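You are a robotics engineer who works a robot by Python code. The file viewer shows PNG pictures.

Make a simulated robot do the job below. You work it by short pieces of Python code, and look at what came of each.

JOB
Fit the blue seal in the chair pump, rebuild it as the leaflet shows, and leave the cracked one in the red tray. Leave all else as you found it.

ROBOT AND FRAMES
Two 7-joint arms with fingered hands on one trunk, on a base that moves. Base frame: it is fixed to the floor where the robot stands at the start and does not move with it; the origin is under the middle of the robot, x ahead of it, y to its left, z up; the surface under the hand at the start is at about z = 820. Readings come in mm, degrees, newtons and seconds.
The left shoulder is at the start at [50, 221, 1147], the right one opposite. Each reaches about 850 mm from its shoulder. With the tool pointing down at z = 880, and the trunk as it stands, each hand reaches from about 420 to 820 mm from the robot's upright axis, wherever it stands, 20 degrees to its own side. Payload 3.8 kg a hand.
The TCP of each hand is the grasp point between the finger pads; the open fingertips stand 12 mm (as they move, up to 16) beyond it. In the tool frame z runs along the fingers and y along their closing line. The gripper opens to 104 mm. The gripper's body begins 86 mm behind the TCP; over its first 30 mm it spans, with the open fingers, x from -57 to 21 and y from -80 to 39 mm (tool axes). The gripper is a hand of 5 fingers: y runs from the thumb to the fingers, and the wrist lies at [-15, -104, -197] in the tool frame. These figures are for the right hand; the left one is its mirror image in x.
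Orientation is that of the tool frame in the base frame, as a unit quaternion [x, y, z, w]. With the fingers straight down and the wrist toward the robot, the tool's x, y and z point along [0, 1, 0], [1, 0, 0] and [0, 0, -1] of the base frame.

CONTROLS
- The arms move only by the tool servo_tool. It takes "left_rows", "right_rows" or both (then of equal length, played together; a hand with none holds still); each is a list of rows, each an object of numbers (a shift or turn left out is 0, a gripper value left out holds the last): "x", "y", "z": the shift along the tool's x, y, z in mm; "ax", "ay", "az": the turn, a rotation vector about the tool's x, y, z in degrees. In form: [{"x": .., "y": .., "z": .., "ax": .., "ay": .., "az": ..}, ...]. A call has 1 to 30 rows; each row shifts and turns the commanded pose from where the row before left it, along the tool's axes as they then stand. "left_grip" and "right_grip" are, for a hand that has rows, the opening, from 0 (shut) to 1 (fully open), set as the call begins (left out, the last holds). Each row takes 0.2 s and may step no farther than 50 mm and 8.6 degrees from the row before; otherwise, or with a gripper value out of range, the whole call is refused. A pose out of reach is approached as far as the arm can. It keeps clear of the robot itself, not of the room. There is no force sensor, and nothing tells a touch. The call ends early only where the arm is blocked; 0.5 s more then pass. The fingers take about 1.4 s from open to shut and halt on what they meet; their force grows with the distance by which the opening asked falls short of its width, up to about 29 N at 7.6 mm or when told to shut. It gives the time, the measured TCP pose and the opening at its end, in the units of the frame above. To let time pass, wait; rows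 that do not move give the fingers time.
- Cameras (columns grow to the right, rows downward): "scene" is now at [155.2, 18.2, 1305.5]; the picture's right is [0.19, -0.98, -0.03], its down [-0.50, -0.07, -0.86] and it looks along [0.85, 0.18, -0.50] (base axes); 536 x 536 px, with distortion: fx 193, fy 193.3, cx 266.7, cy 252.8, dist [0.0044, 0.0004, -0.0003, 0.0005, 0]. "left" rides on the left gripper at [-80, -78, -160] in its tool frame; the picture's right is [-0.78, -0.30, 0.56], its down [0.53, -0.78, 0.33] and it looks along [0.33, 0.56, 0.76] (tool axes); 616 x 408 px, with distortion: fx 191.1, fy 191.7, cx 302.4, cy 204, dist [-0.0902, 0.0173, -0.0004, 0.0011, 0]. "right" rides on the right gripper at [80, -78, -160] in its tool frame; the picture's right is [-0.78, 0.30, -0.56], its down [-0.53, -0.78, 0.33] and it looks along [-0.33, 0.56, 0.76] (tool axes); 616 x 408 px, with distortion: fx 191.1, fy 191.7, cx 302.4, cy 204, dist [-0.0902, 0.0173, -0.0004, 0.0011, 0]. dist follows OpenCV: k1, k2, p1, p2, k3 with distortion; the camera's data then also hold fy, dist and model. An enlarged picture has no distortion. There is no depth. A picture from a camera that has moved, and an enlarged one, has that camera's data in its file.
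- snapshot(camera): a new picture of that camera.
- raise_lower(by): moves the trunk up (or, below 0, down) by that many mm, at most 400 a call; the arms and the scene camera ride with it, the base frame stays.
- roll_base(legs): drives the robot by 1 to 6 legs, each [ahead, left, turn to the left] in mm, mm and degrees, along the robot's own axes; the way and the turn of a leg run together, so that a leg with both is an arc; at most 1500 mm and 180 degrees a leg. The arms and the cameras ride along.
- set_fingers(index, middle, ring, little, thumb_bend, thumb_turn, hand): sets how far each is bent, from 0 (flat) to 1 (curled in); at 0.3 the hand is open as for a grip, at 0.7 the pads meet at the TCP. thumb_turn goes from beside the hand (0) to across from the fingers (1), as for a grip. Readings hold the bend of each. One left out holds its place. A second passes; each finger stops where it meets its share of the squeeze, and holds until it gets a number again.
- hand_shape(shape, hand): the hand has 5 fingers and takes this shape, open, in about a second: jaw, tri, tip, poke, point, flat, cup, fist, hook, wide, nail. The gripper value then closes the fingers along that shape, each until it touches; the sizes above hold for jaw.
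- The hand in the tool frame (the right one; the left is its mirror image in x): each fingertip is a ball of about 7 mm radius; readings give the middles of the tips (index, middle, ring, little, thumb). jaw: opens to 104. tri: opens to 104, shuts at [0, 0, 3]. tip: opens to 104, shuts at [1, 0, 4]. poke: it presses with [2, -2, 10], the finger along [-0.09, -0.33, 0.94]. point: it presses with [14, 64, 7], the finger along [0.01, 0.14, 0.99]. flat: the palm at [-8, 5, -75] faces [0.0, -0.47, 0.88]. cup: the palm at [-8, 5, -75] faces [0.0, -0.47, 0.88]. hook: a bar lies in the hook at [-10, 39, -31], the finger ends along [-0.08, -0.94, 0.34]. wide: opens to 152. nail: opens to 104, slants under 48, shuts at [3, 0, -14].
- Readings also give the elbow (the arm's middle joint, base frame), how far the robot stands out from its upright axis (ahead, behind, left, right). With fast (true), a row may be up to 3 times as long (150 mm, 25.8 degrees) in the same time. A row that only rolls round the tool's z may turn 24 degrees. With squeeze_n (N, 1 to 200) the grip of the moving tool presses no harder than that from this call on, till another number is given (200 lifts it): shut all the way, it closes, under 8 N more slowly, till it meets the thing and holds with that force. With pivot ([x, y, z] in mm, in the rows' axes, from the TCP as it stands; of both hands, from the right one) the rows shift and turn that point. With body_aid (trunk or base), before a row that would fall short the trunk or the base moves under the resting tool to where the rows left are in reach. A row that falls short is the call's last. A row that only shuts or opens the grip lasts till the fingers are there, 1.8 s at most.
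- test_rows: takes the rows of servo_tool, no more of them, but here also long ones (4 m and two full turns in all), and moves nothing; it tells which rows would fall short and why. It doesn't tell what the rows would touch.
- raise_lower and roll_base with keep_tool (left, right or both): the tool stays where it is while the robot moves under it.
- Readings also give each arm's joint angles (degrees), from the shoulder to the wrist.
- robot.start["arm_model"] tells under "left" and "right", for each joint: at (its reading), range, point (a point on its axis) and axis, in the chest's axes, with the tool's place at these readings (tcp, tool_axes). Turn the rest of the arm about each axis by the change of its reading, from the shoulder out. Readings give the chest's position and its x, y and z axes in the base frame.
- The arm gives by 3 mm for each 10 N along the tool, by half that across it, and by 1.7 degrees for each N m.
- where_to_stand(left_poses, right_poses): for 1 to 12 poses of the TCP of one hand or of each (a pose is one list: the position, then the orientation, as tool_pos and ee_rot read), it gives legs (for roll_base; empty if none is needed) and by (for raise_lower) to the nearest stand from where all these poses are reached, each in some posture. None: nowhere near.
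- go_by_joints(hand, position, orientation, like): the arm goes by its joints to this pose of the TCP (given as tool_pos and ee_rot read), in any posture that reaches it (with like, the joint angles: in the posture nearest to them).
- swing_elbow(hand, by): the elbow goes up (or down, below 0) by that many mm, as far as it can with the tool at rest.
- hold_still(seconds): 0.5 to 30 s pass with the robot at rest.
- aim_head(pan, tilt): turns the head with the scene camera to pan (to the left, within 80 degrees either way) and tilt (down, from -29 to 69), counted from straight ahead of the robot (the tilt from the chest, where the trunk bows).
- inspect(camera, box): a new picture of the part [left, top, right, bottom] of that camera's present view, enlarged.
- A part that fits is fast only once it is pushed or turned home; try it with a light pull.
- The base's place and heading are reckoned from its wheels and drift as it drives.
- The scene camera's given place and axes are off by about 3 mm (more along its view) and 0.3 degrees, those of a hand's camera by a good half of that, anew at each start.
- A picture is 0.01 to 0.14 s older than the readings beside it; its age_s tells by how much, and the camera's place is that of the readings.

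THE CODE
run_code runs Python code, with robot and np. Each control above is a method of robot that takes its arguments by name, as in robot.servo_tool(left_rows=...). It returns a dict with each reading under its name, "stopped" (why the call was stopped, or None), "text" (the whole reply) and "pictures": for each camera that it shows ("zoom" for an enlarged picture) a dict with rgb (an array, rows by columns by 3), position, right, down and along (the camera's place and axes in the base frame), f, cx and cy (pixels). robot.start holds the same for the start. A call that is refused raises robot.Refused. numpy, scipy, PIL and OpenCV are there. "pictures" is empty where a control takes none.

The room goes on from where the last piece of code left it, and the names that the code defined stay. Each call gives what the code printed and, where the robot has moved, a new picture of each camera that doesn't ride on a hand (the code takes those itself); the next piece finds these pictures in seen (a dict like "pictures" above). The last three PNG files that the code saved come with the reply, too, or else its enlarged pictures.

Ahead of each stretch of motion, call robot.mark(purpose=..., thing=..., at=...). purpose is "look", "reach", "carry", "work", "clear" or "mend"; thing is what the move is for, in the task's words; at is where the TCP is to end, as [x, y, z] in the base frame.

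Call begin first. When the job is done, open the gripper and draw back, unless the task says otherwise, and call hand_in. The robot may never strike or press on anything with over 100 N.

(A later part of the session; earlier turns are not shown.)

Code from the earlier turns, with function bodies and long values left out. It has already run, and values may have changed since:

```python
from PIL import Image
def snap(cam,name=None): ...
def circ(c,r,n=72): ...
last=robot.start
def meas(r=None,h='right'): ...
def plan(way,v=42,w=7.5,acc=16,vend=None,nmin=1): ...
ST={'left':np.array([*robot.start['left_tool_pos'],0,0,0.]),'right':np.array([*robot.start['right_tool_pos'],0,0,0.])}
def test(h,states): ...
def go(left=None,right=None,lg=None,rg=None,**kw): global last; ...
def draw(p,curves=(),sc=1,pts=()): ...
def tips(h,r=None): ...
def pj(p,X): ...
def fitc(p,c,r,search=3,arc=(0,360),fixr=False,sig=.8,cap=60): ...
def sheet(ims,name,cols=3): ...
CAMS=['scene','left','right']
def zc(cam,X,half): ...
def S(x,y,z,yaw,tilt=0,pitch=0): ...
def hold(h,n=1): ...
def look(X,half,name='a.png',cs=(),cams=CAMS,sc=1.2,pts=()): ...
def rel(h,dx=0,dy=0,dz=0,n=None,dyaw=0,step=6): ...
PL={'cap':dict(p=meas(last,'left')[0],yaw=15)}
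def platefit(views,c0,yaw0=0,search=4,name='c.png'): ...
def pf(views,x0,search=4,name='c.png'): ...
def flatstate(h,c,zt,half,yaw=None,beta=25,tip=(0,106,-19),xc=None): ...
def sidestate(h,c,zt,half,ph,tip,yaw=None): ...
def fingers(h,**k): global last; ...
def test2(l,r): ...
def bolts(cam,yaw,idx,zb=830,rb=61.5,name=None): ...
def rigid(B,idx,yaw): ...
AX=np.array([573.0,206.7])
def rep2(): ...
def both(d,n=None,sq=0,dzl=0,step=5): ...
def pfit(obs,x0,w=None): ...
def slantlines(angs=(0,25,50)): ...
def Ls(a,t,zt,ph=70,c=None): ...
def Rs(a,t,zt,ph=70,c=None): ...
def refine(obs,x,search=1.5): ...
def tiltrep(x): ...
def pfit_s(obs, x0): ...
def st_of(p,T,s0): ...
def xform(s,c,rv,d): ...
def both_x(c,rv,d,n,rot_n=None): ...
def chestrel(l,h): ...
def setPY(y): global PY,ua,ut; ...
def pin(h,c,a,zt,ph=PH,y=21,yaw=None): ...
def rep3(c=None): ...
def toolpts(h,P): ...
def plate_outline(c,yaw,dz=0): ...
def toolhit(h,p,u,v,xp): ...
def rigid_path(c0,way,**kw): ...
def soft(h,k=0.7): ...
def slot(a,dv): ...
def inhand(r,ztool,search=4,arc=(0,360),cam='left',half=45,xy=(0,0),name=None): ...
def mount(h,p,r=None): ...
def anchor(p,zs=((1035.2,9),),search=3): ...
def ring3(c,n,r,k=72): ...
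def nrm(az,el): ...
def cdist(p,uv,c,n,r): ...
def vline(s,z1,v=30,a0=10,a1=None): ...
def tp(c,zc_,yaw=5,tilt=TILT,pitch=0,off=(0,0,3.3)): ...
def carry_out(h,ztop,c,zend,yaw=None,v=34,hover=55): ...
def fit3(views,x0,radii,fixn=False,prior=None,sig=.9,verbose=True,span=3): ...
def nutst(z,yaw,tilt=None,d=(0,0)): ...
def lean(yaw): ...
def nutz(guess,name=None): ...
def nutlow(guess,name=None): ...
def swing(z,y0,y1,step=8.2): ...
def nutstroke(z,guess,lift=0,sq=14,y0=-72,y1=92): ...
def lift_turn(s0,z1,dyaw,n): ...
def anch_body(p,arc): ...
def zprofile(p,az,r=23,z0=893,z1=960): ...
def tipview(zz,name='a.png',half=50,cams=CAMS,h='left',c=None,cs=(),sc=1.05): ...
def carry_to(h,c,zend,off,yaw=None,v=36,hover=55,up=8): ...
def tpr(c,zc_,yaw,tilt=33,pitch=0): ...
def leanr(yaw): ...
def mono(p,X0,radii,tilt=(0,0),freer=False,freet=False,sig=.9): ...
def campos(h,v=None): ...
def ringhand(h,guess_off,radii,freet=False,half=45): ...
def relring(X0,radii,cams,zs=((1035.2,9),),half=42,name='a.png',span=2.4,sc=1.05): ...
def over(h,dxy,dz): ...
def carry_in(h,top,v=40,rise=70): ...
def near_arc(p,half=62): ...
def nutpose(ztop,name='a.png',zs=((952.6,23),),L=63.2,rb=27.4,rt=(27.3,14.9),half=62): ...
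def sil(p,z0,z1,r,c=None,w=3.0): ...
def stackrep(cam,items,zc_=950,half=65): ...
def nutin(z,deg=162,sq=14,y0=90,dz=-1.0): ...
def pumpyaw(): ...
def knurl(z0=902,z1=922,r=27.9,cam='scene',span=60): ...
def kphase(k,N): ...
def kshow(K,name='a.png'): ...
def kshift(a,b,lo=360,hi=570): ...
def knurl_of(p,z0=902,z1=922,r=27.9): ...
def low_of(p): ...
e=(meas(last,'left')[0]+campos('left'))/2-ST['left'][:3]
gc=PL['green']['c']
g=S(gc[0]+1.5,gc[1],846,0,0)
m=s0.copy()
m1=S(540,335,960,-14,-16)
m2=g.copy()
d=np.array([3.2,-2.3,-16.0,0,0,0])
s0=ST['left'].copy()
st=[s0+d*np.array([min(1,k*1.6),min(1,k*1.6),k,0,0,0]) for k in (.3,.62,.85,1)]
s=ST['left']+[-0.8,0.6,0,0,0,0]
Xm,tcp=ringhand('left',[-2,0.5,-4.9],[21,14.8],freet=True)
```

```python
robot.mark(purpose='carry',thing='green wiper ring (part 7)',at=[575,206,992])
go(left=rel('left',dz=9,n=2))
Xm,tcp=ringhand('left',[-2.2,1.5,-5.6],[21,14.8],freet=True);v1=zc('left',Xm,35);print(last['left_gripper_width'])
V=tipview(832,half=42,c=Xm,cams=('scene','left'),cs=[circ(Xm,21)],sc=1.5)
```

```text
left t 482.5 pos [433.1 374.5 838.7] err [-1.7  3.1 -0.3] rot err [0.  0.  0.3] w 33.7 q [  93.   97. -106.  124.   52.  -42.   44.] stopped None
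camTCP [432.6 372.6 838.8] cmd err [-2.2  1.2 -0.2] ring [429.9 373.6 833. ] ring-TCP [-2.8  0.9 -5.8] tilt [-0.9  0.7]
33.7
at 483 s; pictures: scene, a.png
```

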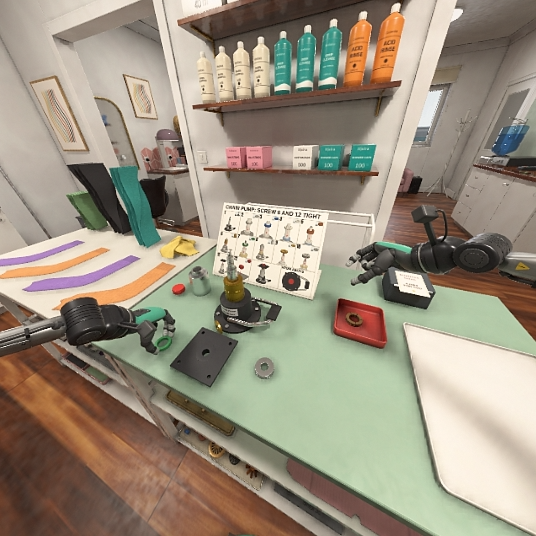

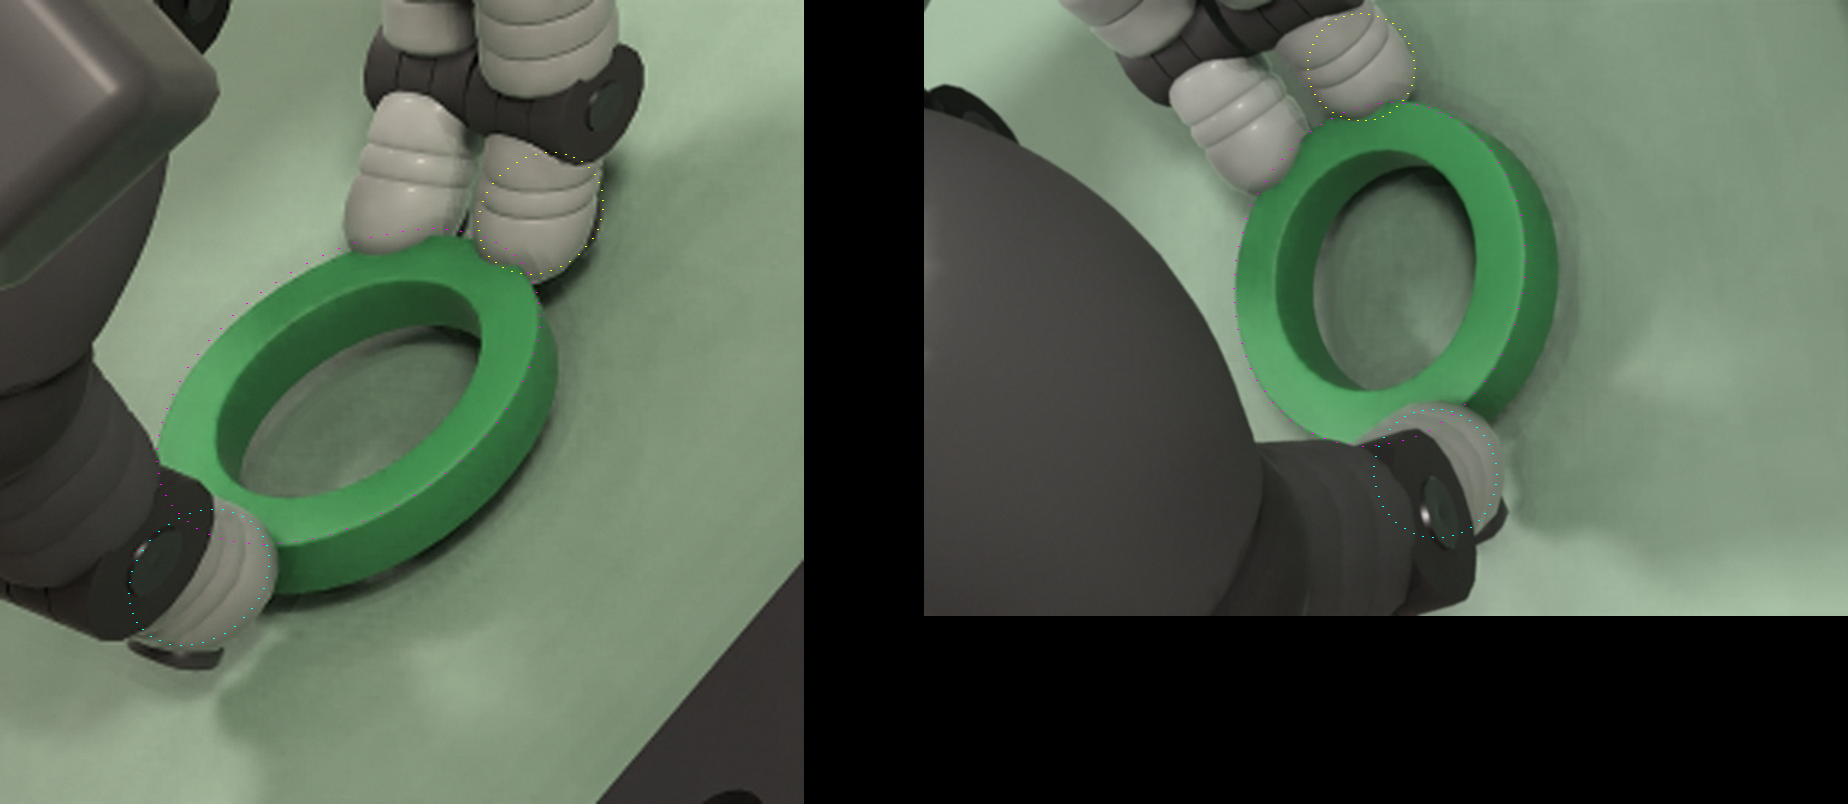

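```python
p0=snap('left');c=pj(p0,Xm);box=[int(c[0]-36),int(c[1]-28),int(c[0]+36),int(c[1]+28)]
a=robot.inspect(camera='left',box=box)['pictures']['zoom']
last=robot.hold_still(seconds=1.5)
b=robot.inspect(camera='left',box=box)['pictures']['zoom']
def gmask(p):
    r=p['rgb'].astype(float);return np.clip(((r[...,1]-r[...,0])/(r[...,1]+1)-.25)*8,0,1)
def cen(m):
    y,x=np.mgrid[:m.shape[0],:m.shape[1]];return np.array([(m*x).sum(),(m*y).sum()])/m.sum(),m.sum()
print(cen(gmask(a)),cen(gmask(b)),a['rgb'].shape)
sheet([draw(a),draw(b),Image.fromarray(np.clip(np.abs(a['rgb'].astype(int)-b['rgb'])*5,0,255).astype('uint8'))],'a.png',3)
```

```text
(array([346.8, 209. ]), np.float64(44633.35590945841)) (array([346.8, 209.1]), np.float64(44512.99962874403)) (411, 616, 3)
at 484 s; pictures: scene, a.png
```

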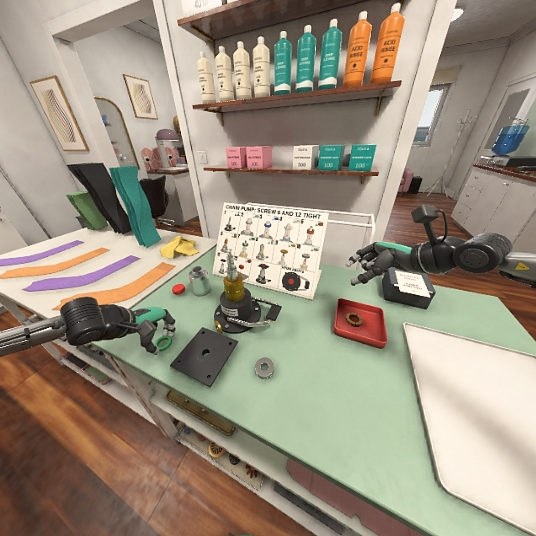

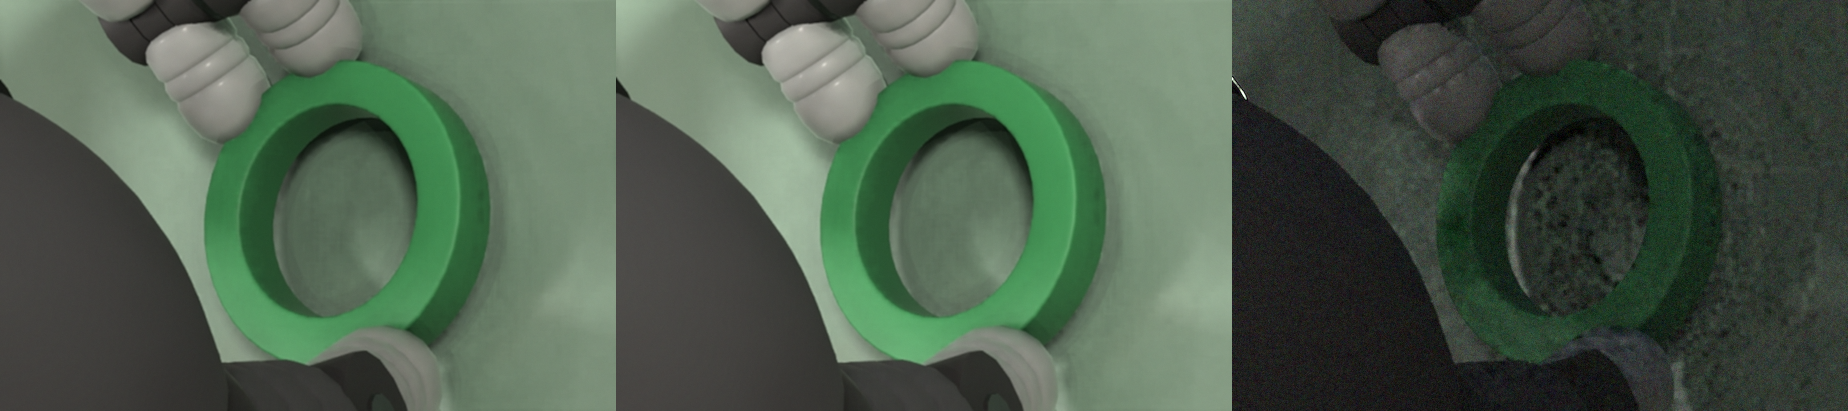

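```python
top=S(576.3,204.5,1078,0,0)
st=carry_in('left',top,rise=60);print(test('left',st))
go(left=st)
Xm,tcp=ringhand('left',[-2.6,1.2,-5.6],[21,14.8],freet=True)
assert np.linalg.norm(Xm[:2]-AX)<4
s=ST['left'].copy();s[:2]-=0.5*(Xm[:2]-AX)
go(left=vline(s,1019,v=18,a0=8,a1=6))
X,t,vs=relring(np.r_[AX,1013.4],[21,14.8],('scene','left','right'),span=3)
```

```text
every row is in reach
left t 487.0 pos [ 575.4  206.5 1078.4] err [-0.9  2.   0.4] rot err [-0.2  0.2  0.4] w 33.1 q [110.  54. -84. 101.  73. -79.  48.] stopped None
camTCP [ 574.9  206.4 1078.1] cmd err [-1.4  1.9  0.1] ring [ 572.2  207.5 1072.9] ring-TCP [-2.7  1.1 -5.2] tilt [-0.5 -1.1]
left t 488.7 pos [ 578.1  206.9 1017.7] err [ 1.4  2.8 -1.3] rot err [-0.2  0.   0.3] w 33.6 q [106.  56. -88. 104.  68. -73.  52.] stopped None
ring [ 575.   204.2 1014.4] off [ 2.  -2.5] tilt [-0.7 -1.2]
at 489 s; pictures: scene, a.png
```

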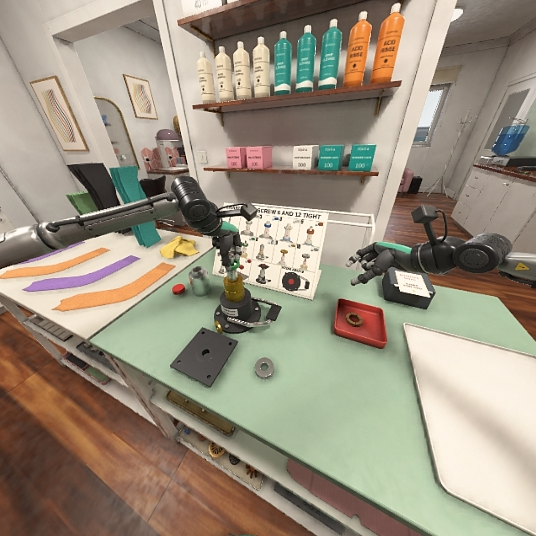

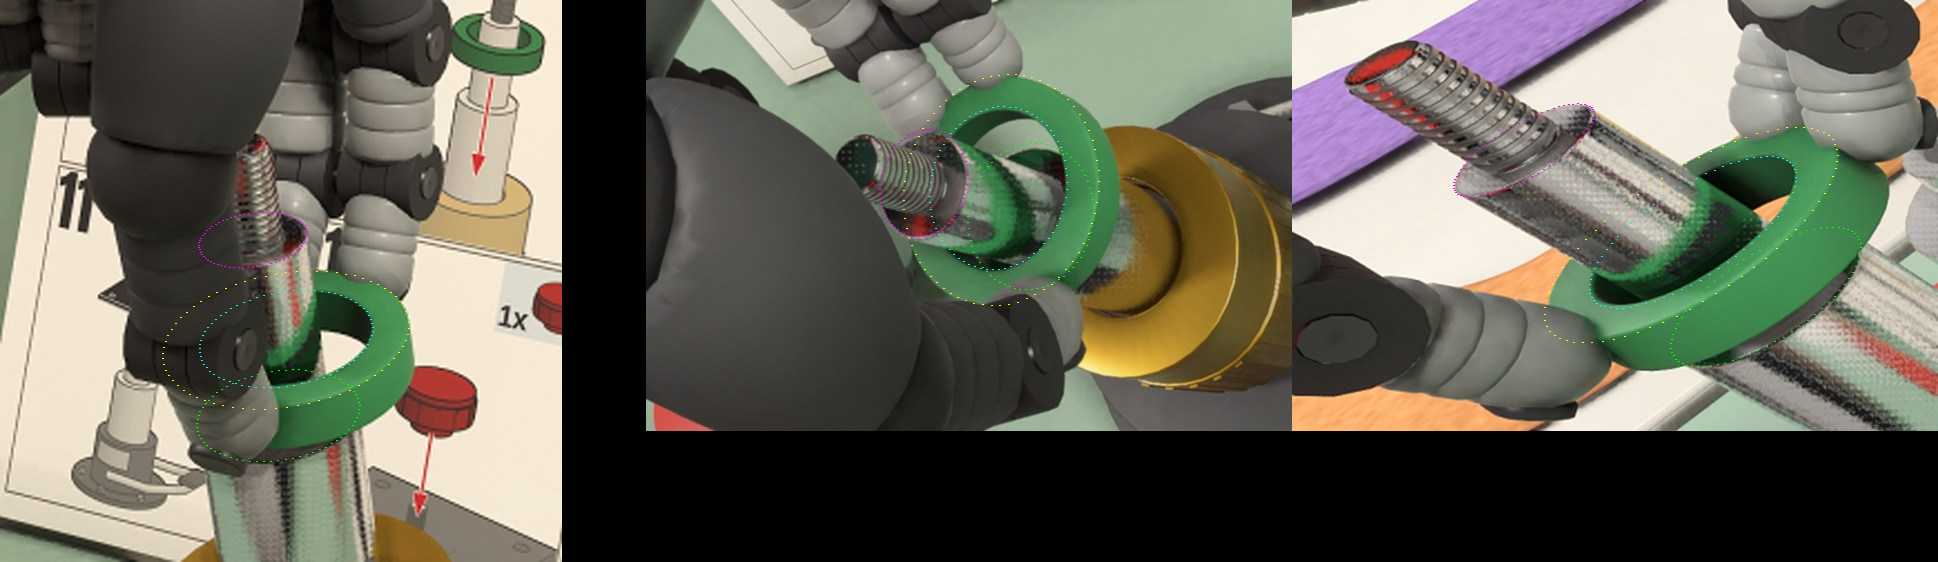

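```python
for cams in (('left','right'),('scene','left'),('scene','right')):
    relring(X,[21,14.8],cams,span=2,sc=1.5,name='b.png' if cams[0]=='left' else 'c.png')
print(mono(vs[1],X,[21,14.8])[0],mono(vs[2],X,[21,14.8])[0])
Xm,tcp=ringhand('left',[-2.6,1.2,-5.6],[21,14.8],freet=True)
```

```text
ring [ 575.1  204.5 1014.2] off [ 2.1 -2.2] tilt [-0.9 -1.1]
ring [ 574.3  203.8 1015.1] off [ 1.3 -2.9] tilt [-0.9 -0.9]
ring [ 575.4  204.2 1014.4] off [ 2.4 -2.5] tilt [-0.8 -1.2]
[ 574.8  204.5 1013.9] [ 575.2  205.  1014.3]
camTCP [ 577.6  205.3 1018.5] cmd err [ 1.   1.2 -0.5] ring [ 574.5  206.1 1013.6] ring-TCP [-3.2  0.8 -4.9] tilt [-0.5 -0.8]
at 489 s; pictures: b.png, c.png
```

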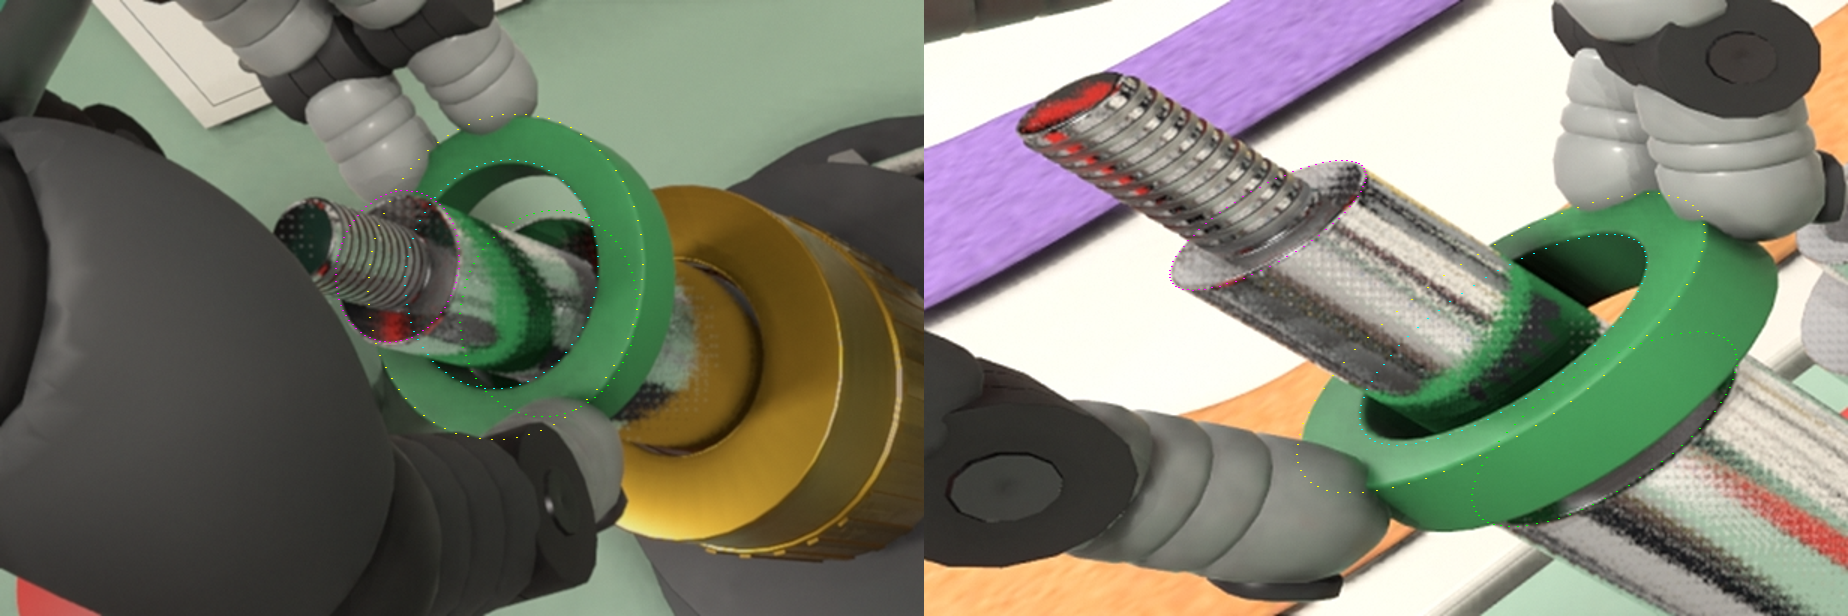

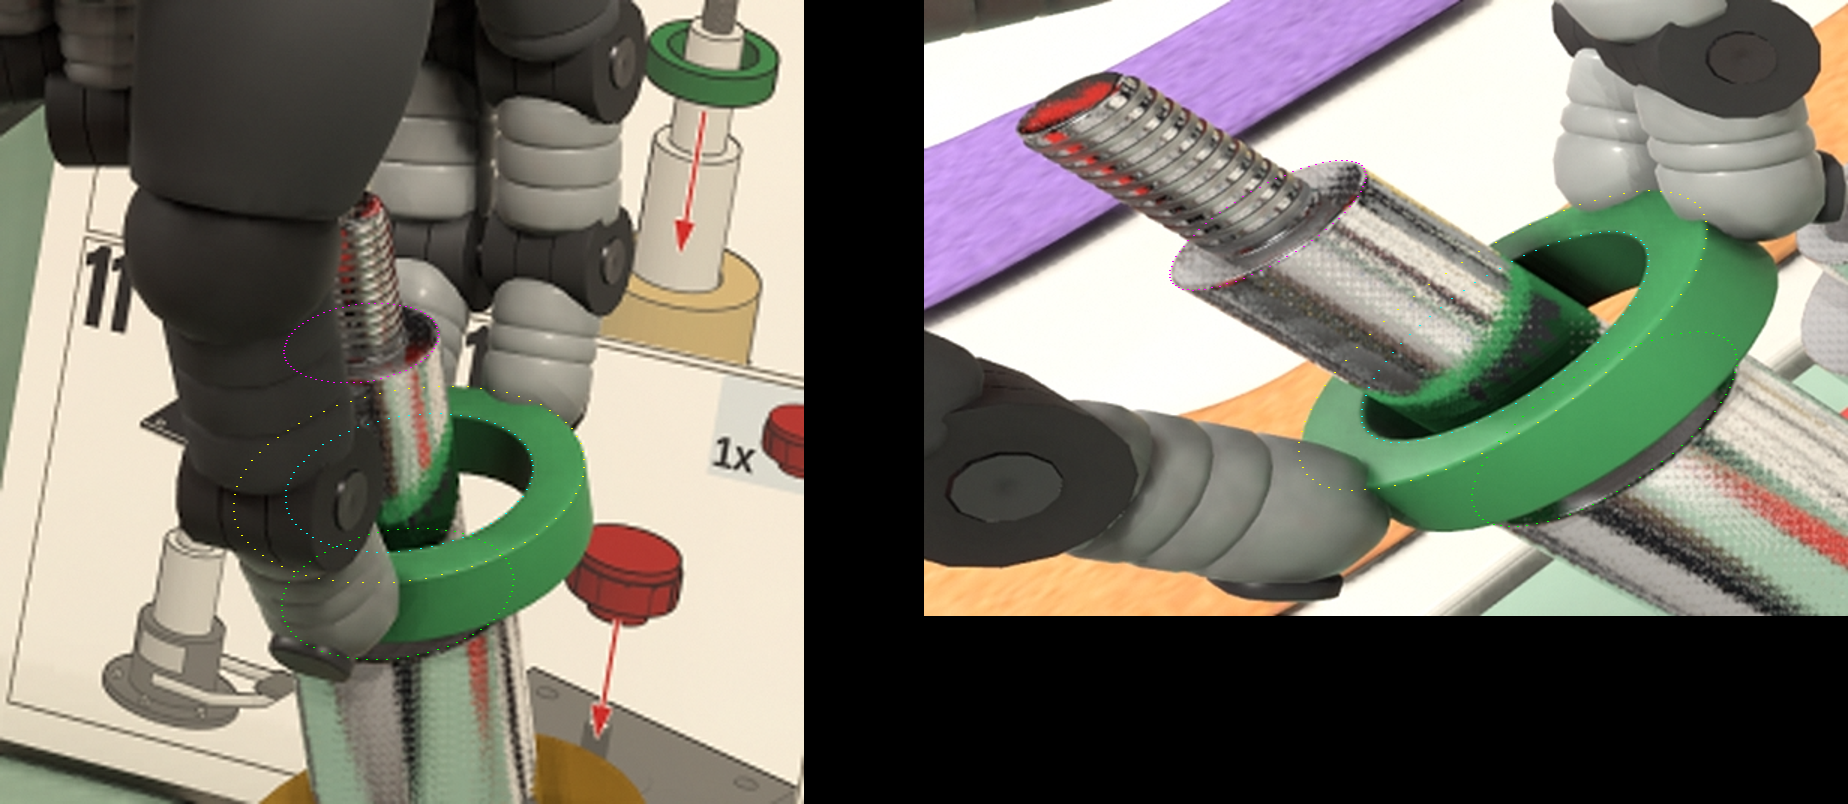

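```python
go(left=over('left',(-2.0,2.3),13))
X,t,vs=relring(np.r_[AX,X[2]-13],[21,14.8],('scene','left','right'))
W=[zc(c,[*AX,1055],55) for c in CAMS];sheet([draw(w,[circ([*AX,1053.3],5),circ([*AX,1073.3],5)]) for w in W],'b.png',3)
```

```text
left t 490.1 pos [ 575.   207.2 1008.8] err [0.3 0.8 2.8] rot err [-0.1 -0.2  0.3] w 33.6 q [105.  57. -88. 105.  67. -72.  53.] stopped None
ring [ 571.9  205.  1005.2] off [-1.1 -1.7] tilt [ 7.  -3.5]
at 490 s; pictures: scene, a.png, b.png
```

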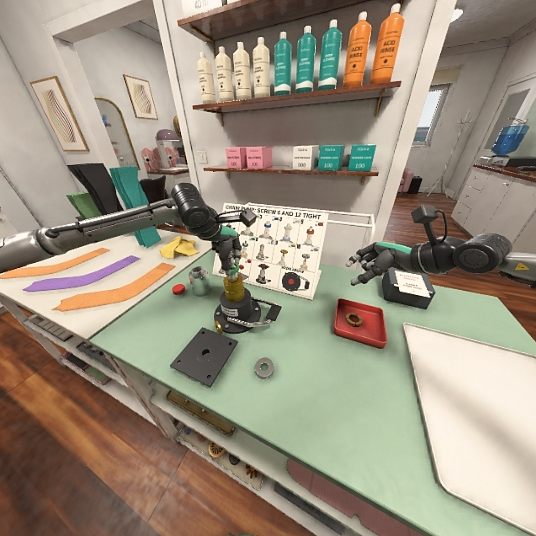

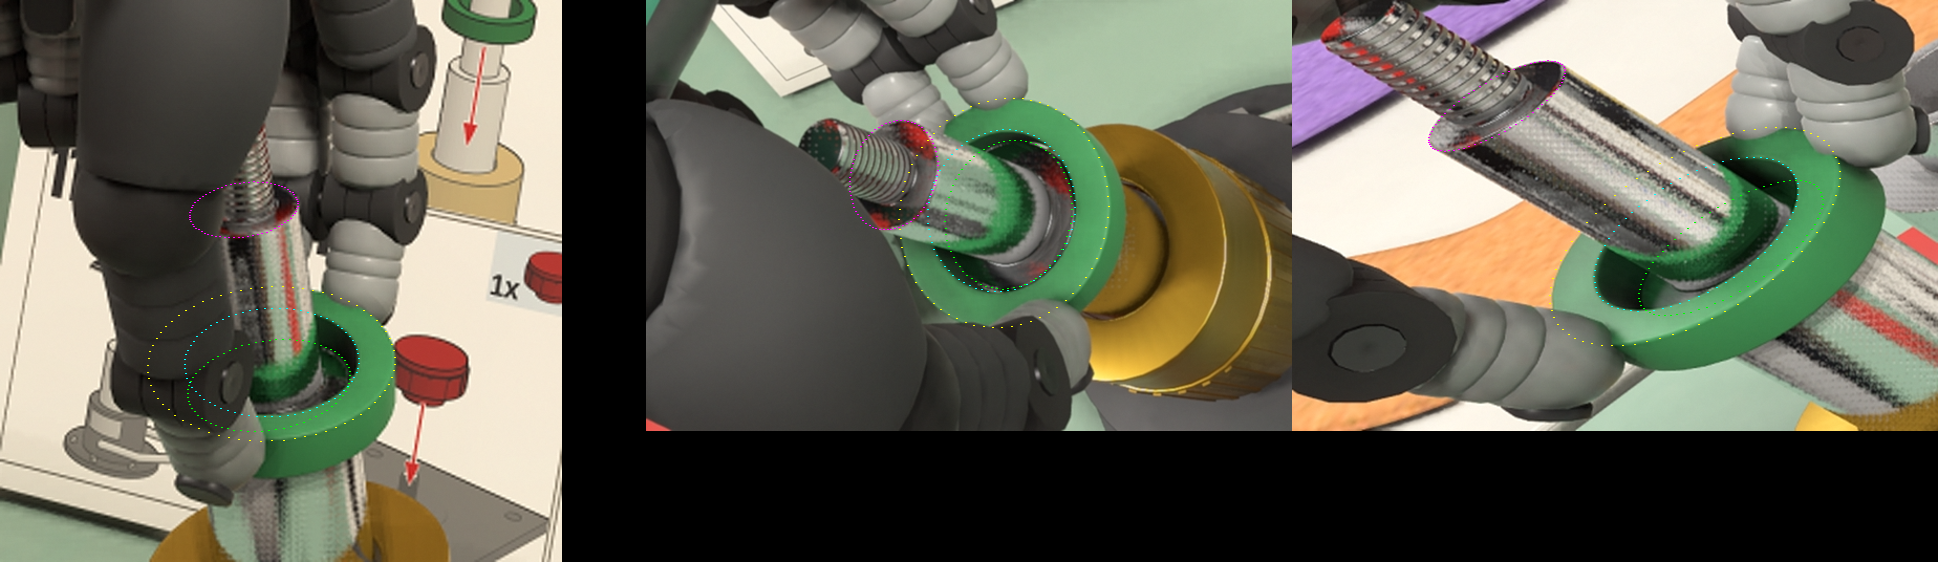

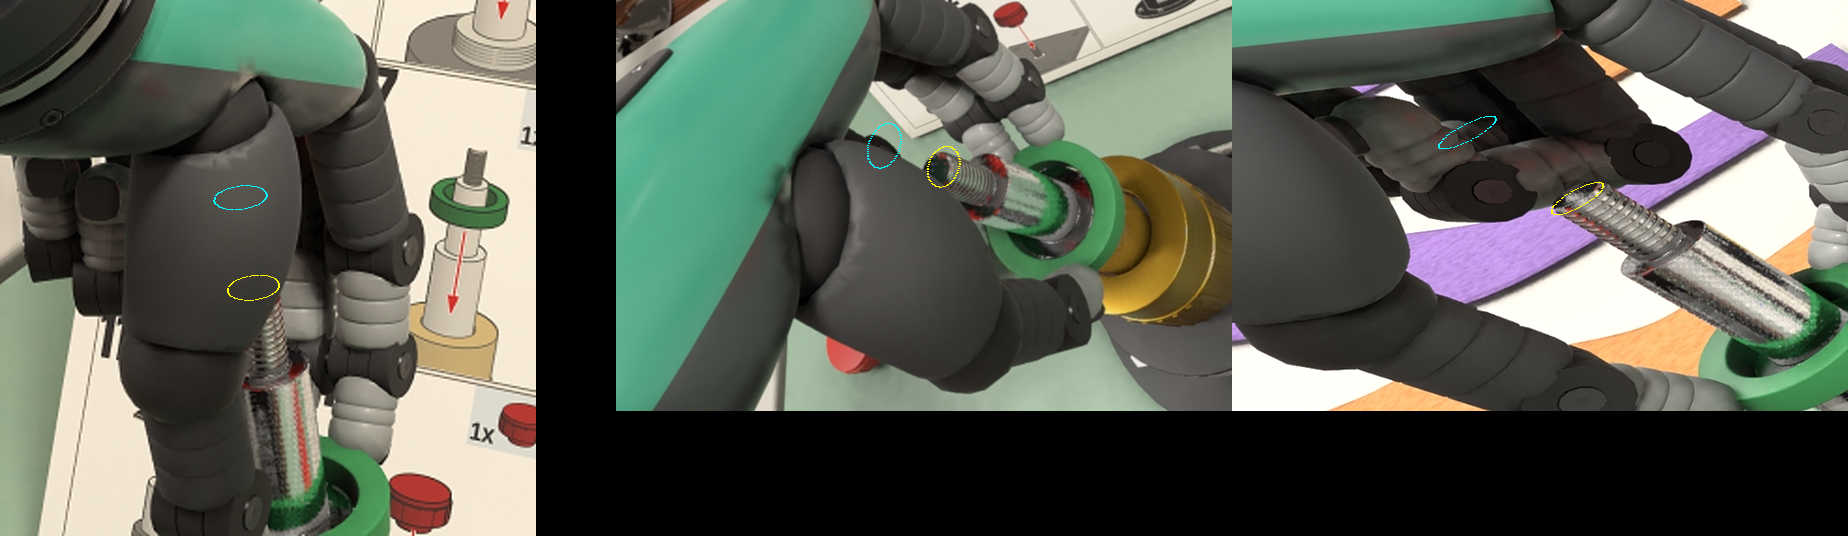

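```python
robot.mark(purpose='mend',thing='green wiper ring (part 7)',at=[575.6,208,1004])
s=ST['left'].copy()
go(left=[s+[0.4,0.7,2.2,0,0,0],s+[0.9,1.5,2.2,0,0,0],s+[0.9,1.5,0.5,0,0,0],s+[0.9,1.5,-1.5,0,0,0]])
X,t,vs=relring(np.r_[AX-[.4,.6],1002],[21,14.8],('scene','left','right'),span=3)
```

```text
left t 491.9 pos [ 576.4  208.8 1003.6] err [ 0.8  0.9 -0.9] rot err [-0.2  0.   0.3] w 33.4 q [104.  57. -88. 105.  66. -72.  52.] stopped None
ring [572.7 207.1 999.7] off [-0.3  0.4] tilt [-1.1 -2.2]
at 492 s; pictures: scene, a.png
```

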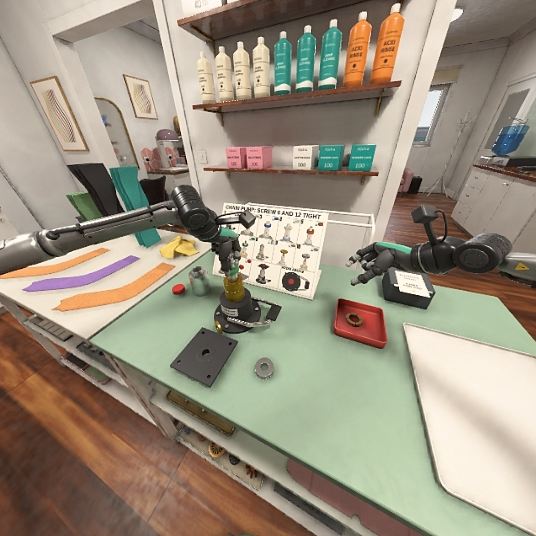

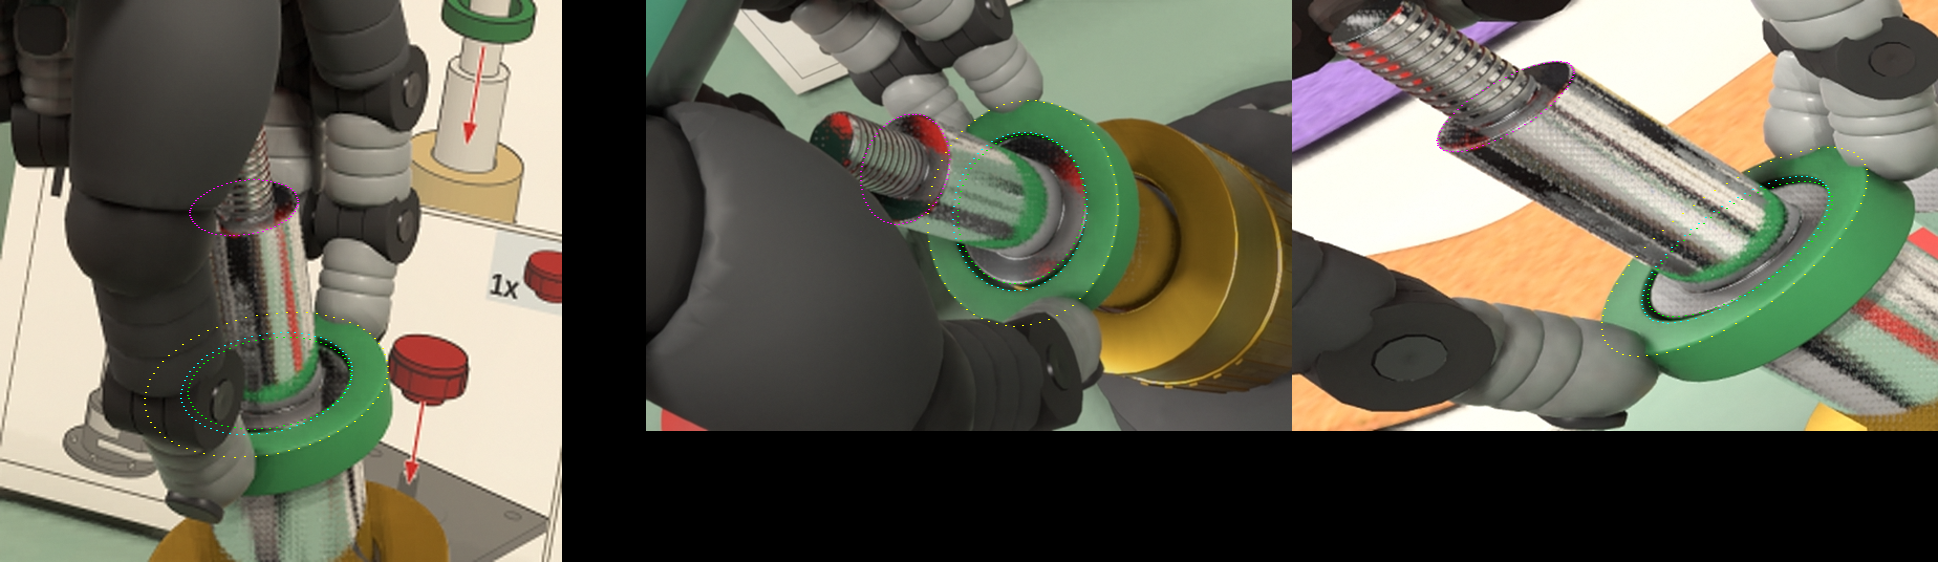

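```python
robot.mark(purpose='carry',thing='green wiper ring (part 7)',at=[575.8,208,981])
s=ST['left'].copy();s[0]+=0.3;s[1]-=0.3
go(left=vline(s,981.5,v=8,a0=5,a1=3))
robot.mark(purpose='clear',thing='green wiper ring (part 7)',at=[576,208,1075])
go(left=hold('left',3),lg=0.55)
V=look([*AX,972],50,'a.png',cs=[circ([*AX,968.5],21)],sc=1.05)
v=zc('scene',[659,377,880],75);draw(v,[circ([659.3,376.8,916.7],20),circ([659.3,376.8,818],33)],1.3).save('b.png')
print(fitc(v,[659.3,376.8,916.7],20,search=4,fixr=True))
```

```text
left t 493.2 pos [576.7 208.8 981.2] err [ 0.8  1.2 -0.3] rot err [-0.2  0.   0.3] w 33.4 q [102.  57. -89. 106.  64. -70.  53.] stopped None
left t 495.3 pos [577.3 209.3 981.3] err [ 1.4  1.7 -0.2] rot err [-0.2  0.   0.3] w 57.2 q [102.  57. -89. 106.  64. -70.  53.] stopped None
(array([657.9, 375.8, 916.7]), 20, np.float64(5.695513096965006))
at 495 s; pictures: scene, a.png, b.png
```

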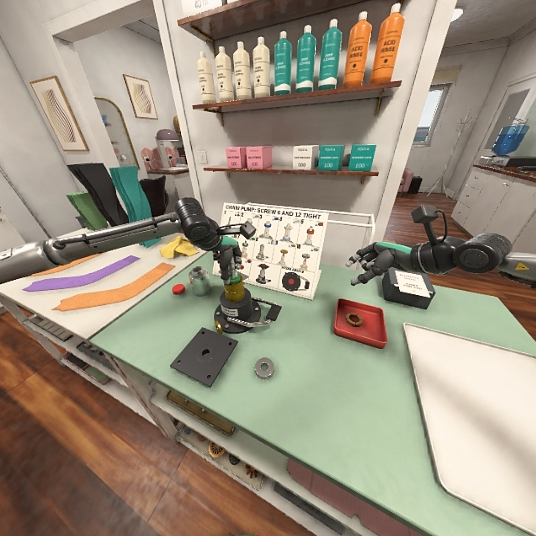

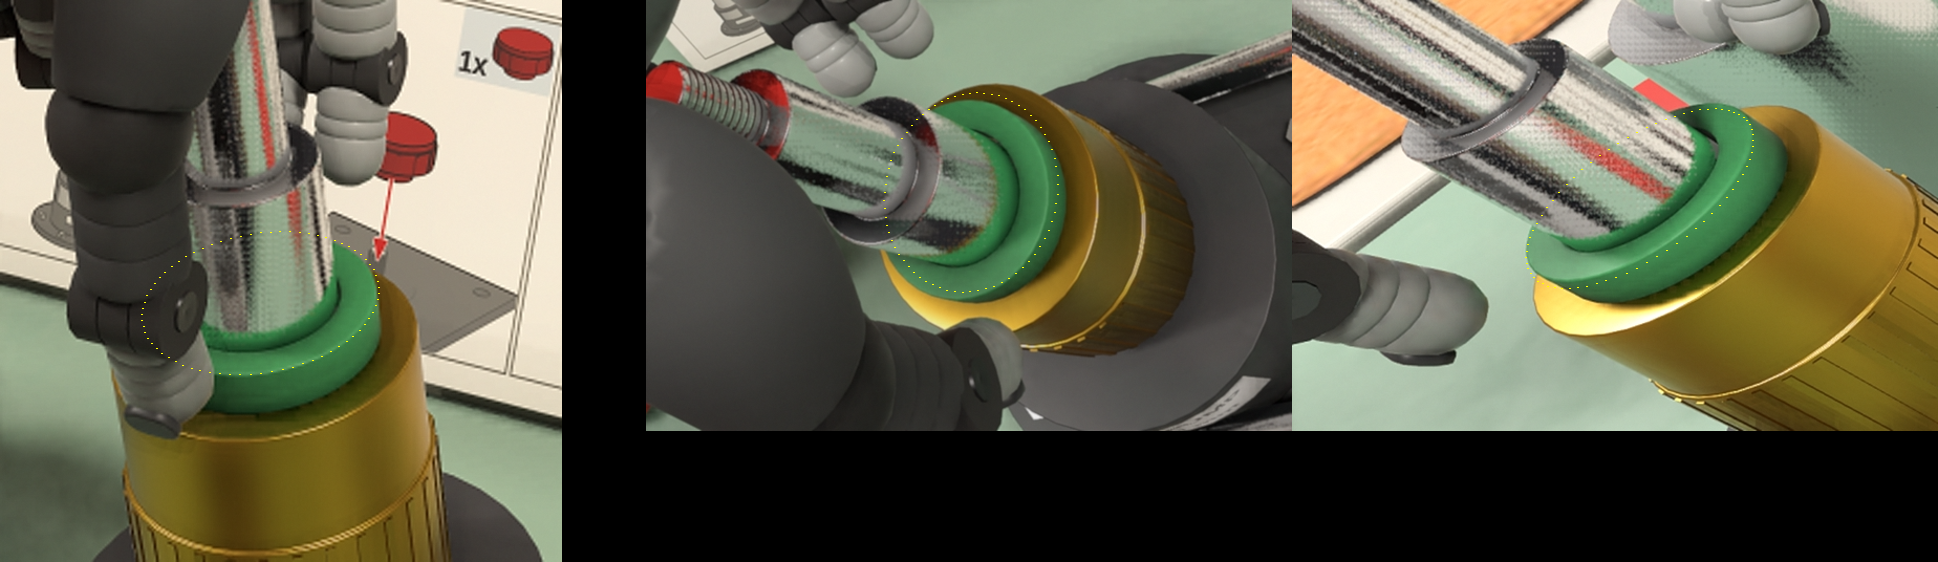

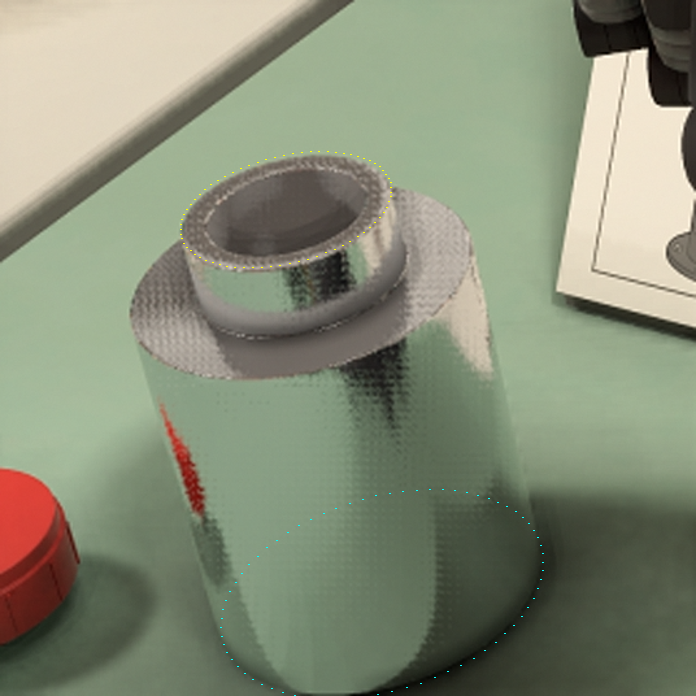

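```python
ST['left'][:3]+=[0.3,1.0,-0.2]
g=S(661.5,376,916.5,3,0)
robot.mark(purpose='reach',thing='chrome sleeve (part 8)',at=[float(v) for v in g[:3]])
s0=ST['left'].copy();m=s0.copy();m[1]+=62;m[2]+=26
m2=g.copy();m2[2]+=55
st=plan([s0,m,m2,g],v=34,acc=13,vend=7);print(test('left',st),len(st))
go(left=st,lg=0.56)
Xm,tcp=ringhand('left',[-2.5,0.8,0],[20,14.8])
V=look([*Xm[:2],905],48,'a.png',cs=[circ(Xm,20),circ(Xm,14.8),circ(Xm-[0,0,16],33)],cams=('scene','left'),sc=1.4)
print(tips('left')[[0,1,4]]-meas(last,'left')[0])
```

```text
every row is in reach 11
left t 498.4 pos [659.9 376.5 914.9] err [-1.6  0.5 -1.6] rot err [0.1 0.1 0.2] w 58.0 q [ 96.  57. -91.  74.  74. -52.  26.] stopped None
camTCP [659.4 376.8 915.8] cmd err [-2.1  0.8 -0.7] ring [658.4 376.  918.4] ring-TCP [-1.  -0.8  2.5] tilt [0. 0.]
[[ 36.6  -7.3  -4.4]
 [ 36.   10.   -4. ]
 [-37.6  -1.8  -2.6]]
at 498 s; pictures: scene, a.png
```

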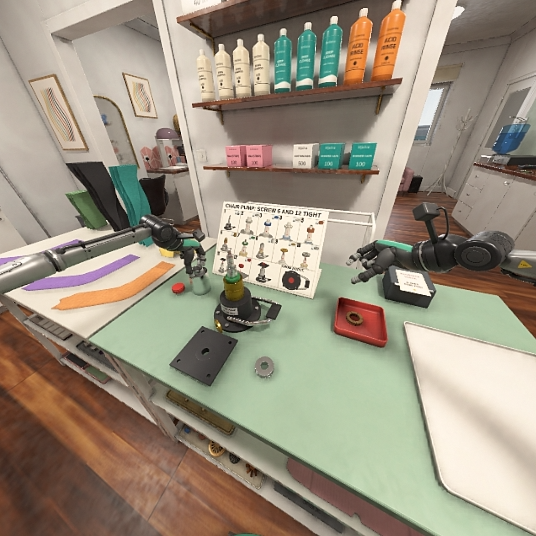

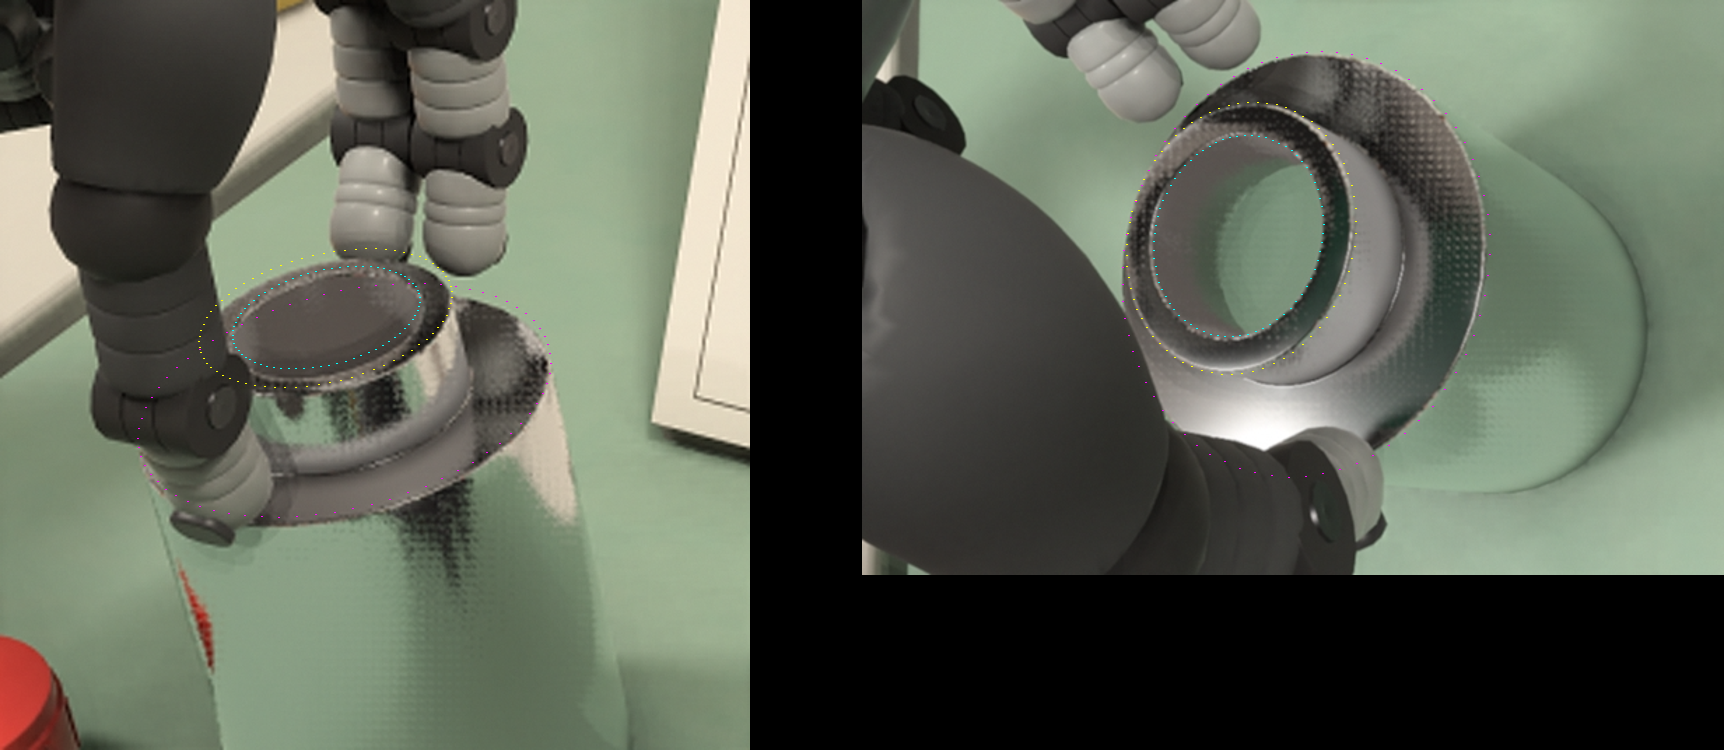

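```python
s=ST['left']+[1.2,-0.7,0,0,0,0]
go(left=[s]*4,lg=0,squeeze_n=20)
Xm,tcp=ringhand('left',[-2.5,0.5,1.5],[19.7,14.9],freet=True)
assert last['left_gripper_width']>24
off=Xm-tcp
robot.mark(purpose='carry',thing='chrome sleeve (part 8)',at=[575.5,207,991])
top=S(AX[0]-off[0]+.3,AX[1]-off[1]+.8,1163,3,0)
s0=ST['left'].copy();m0=s0.copy();m0[2]+=90
m1=s0+(top-s0)*.2;m1[2]=1120
m2=s0+(top-s0)*.62;m2[2]=top[2]+10
st=plan([s0,m0,m1,m2,top],v=34,acc=10,vend=8);print(test('left',st),len(st))
go(left=st)
Xm,tcp=ringhand('left',off,[19.7,14.9],freet=True)
it=[('spindle',1010,1030,9),('low',1070,1085,33),('high',1125,1140,33)]
v1=stackrep('scene',it,1085,95);v2=stackrep('right',it,1085,95);sheet([draw(v1,sc=1.3),draw(v2,sc=1.3)],'a.png',2)
```

```text
left t 499.7 pos [660.8 375.7 915.9] err [-1.9  0.4 -0.6] rot err [0.2 0.1 0.2] w 31.8 q [ 96.  57. -91.  74.  74. -52.  26.] stopped None
camTCP [660.  376.1 915.6] cmd err [-2.7  0.8 -0.9] ring [658.2 377.3 916.2] ring-TCP [-1.8  1.2  0.5] tilt [ 2.6 -0.3]
every row is in reach 15
left t 503.2 pos [ 575.   207.3 1163.7] err [-0.1  1.   0.7] rot err [ 0.2 -0.1  0.2] w 29.8 q [120.  49. -84.  93.  79. -87.  46.] stopped None
camTCP [ 576.   207.2 1163.6] cmd err [0.9 0.9 0.6] ring [ 573.6  207.3 1166.3] ring-TCP [-2.4  0.1  2.7] tilt [-0.1  0.6]
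scene spindle (np.float64(0.2), np.float64(9.05), array([-0.4,  0.9]))
scene low (np.float64(0.85), np.float64(33.05), array([-0.4,  0.9]))
scene high (np.float64(-1.23), np.float64(34.43), array([-0.4,  0.9]))
right spindle (np.float64(-0.67), np.float64(8.97), array([-1. ,  0.2]))
right low (np.float64(-1.68), np.float64(32.88), array([-1. ,  0.2]))
right high (np.float64(-0.6), np.float64(34.4), array([-1. ,  0.2]))
at 503 s; pictures: scene, a.png
```

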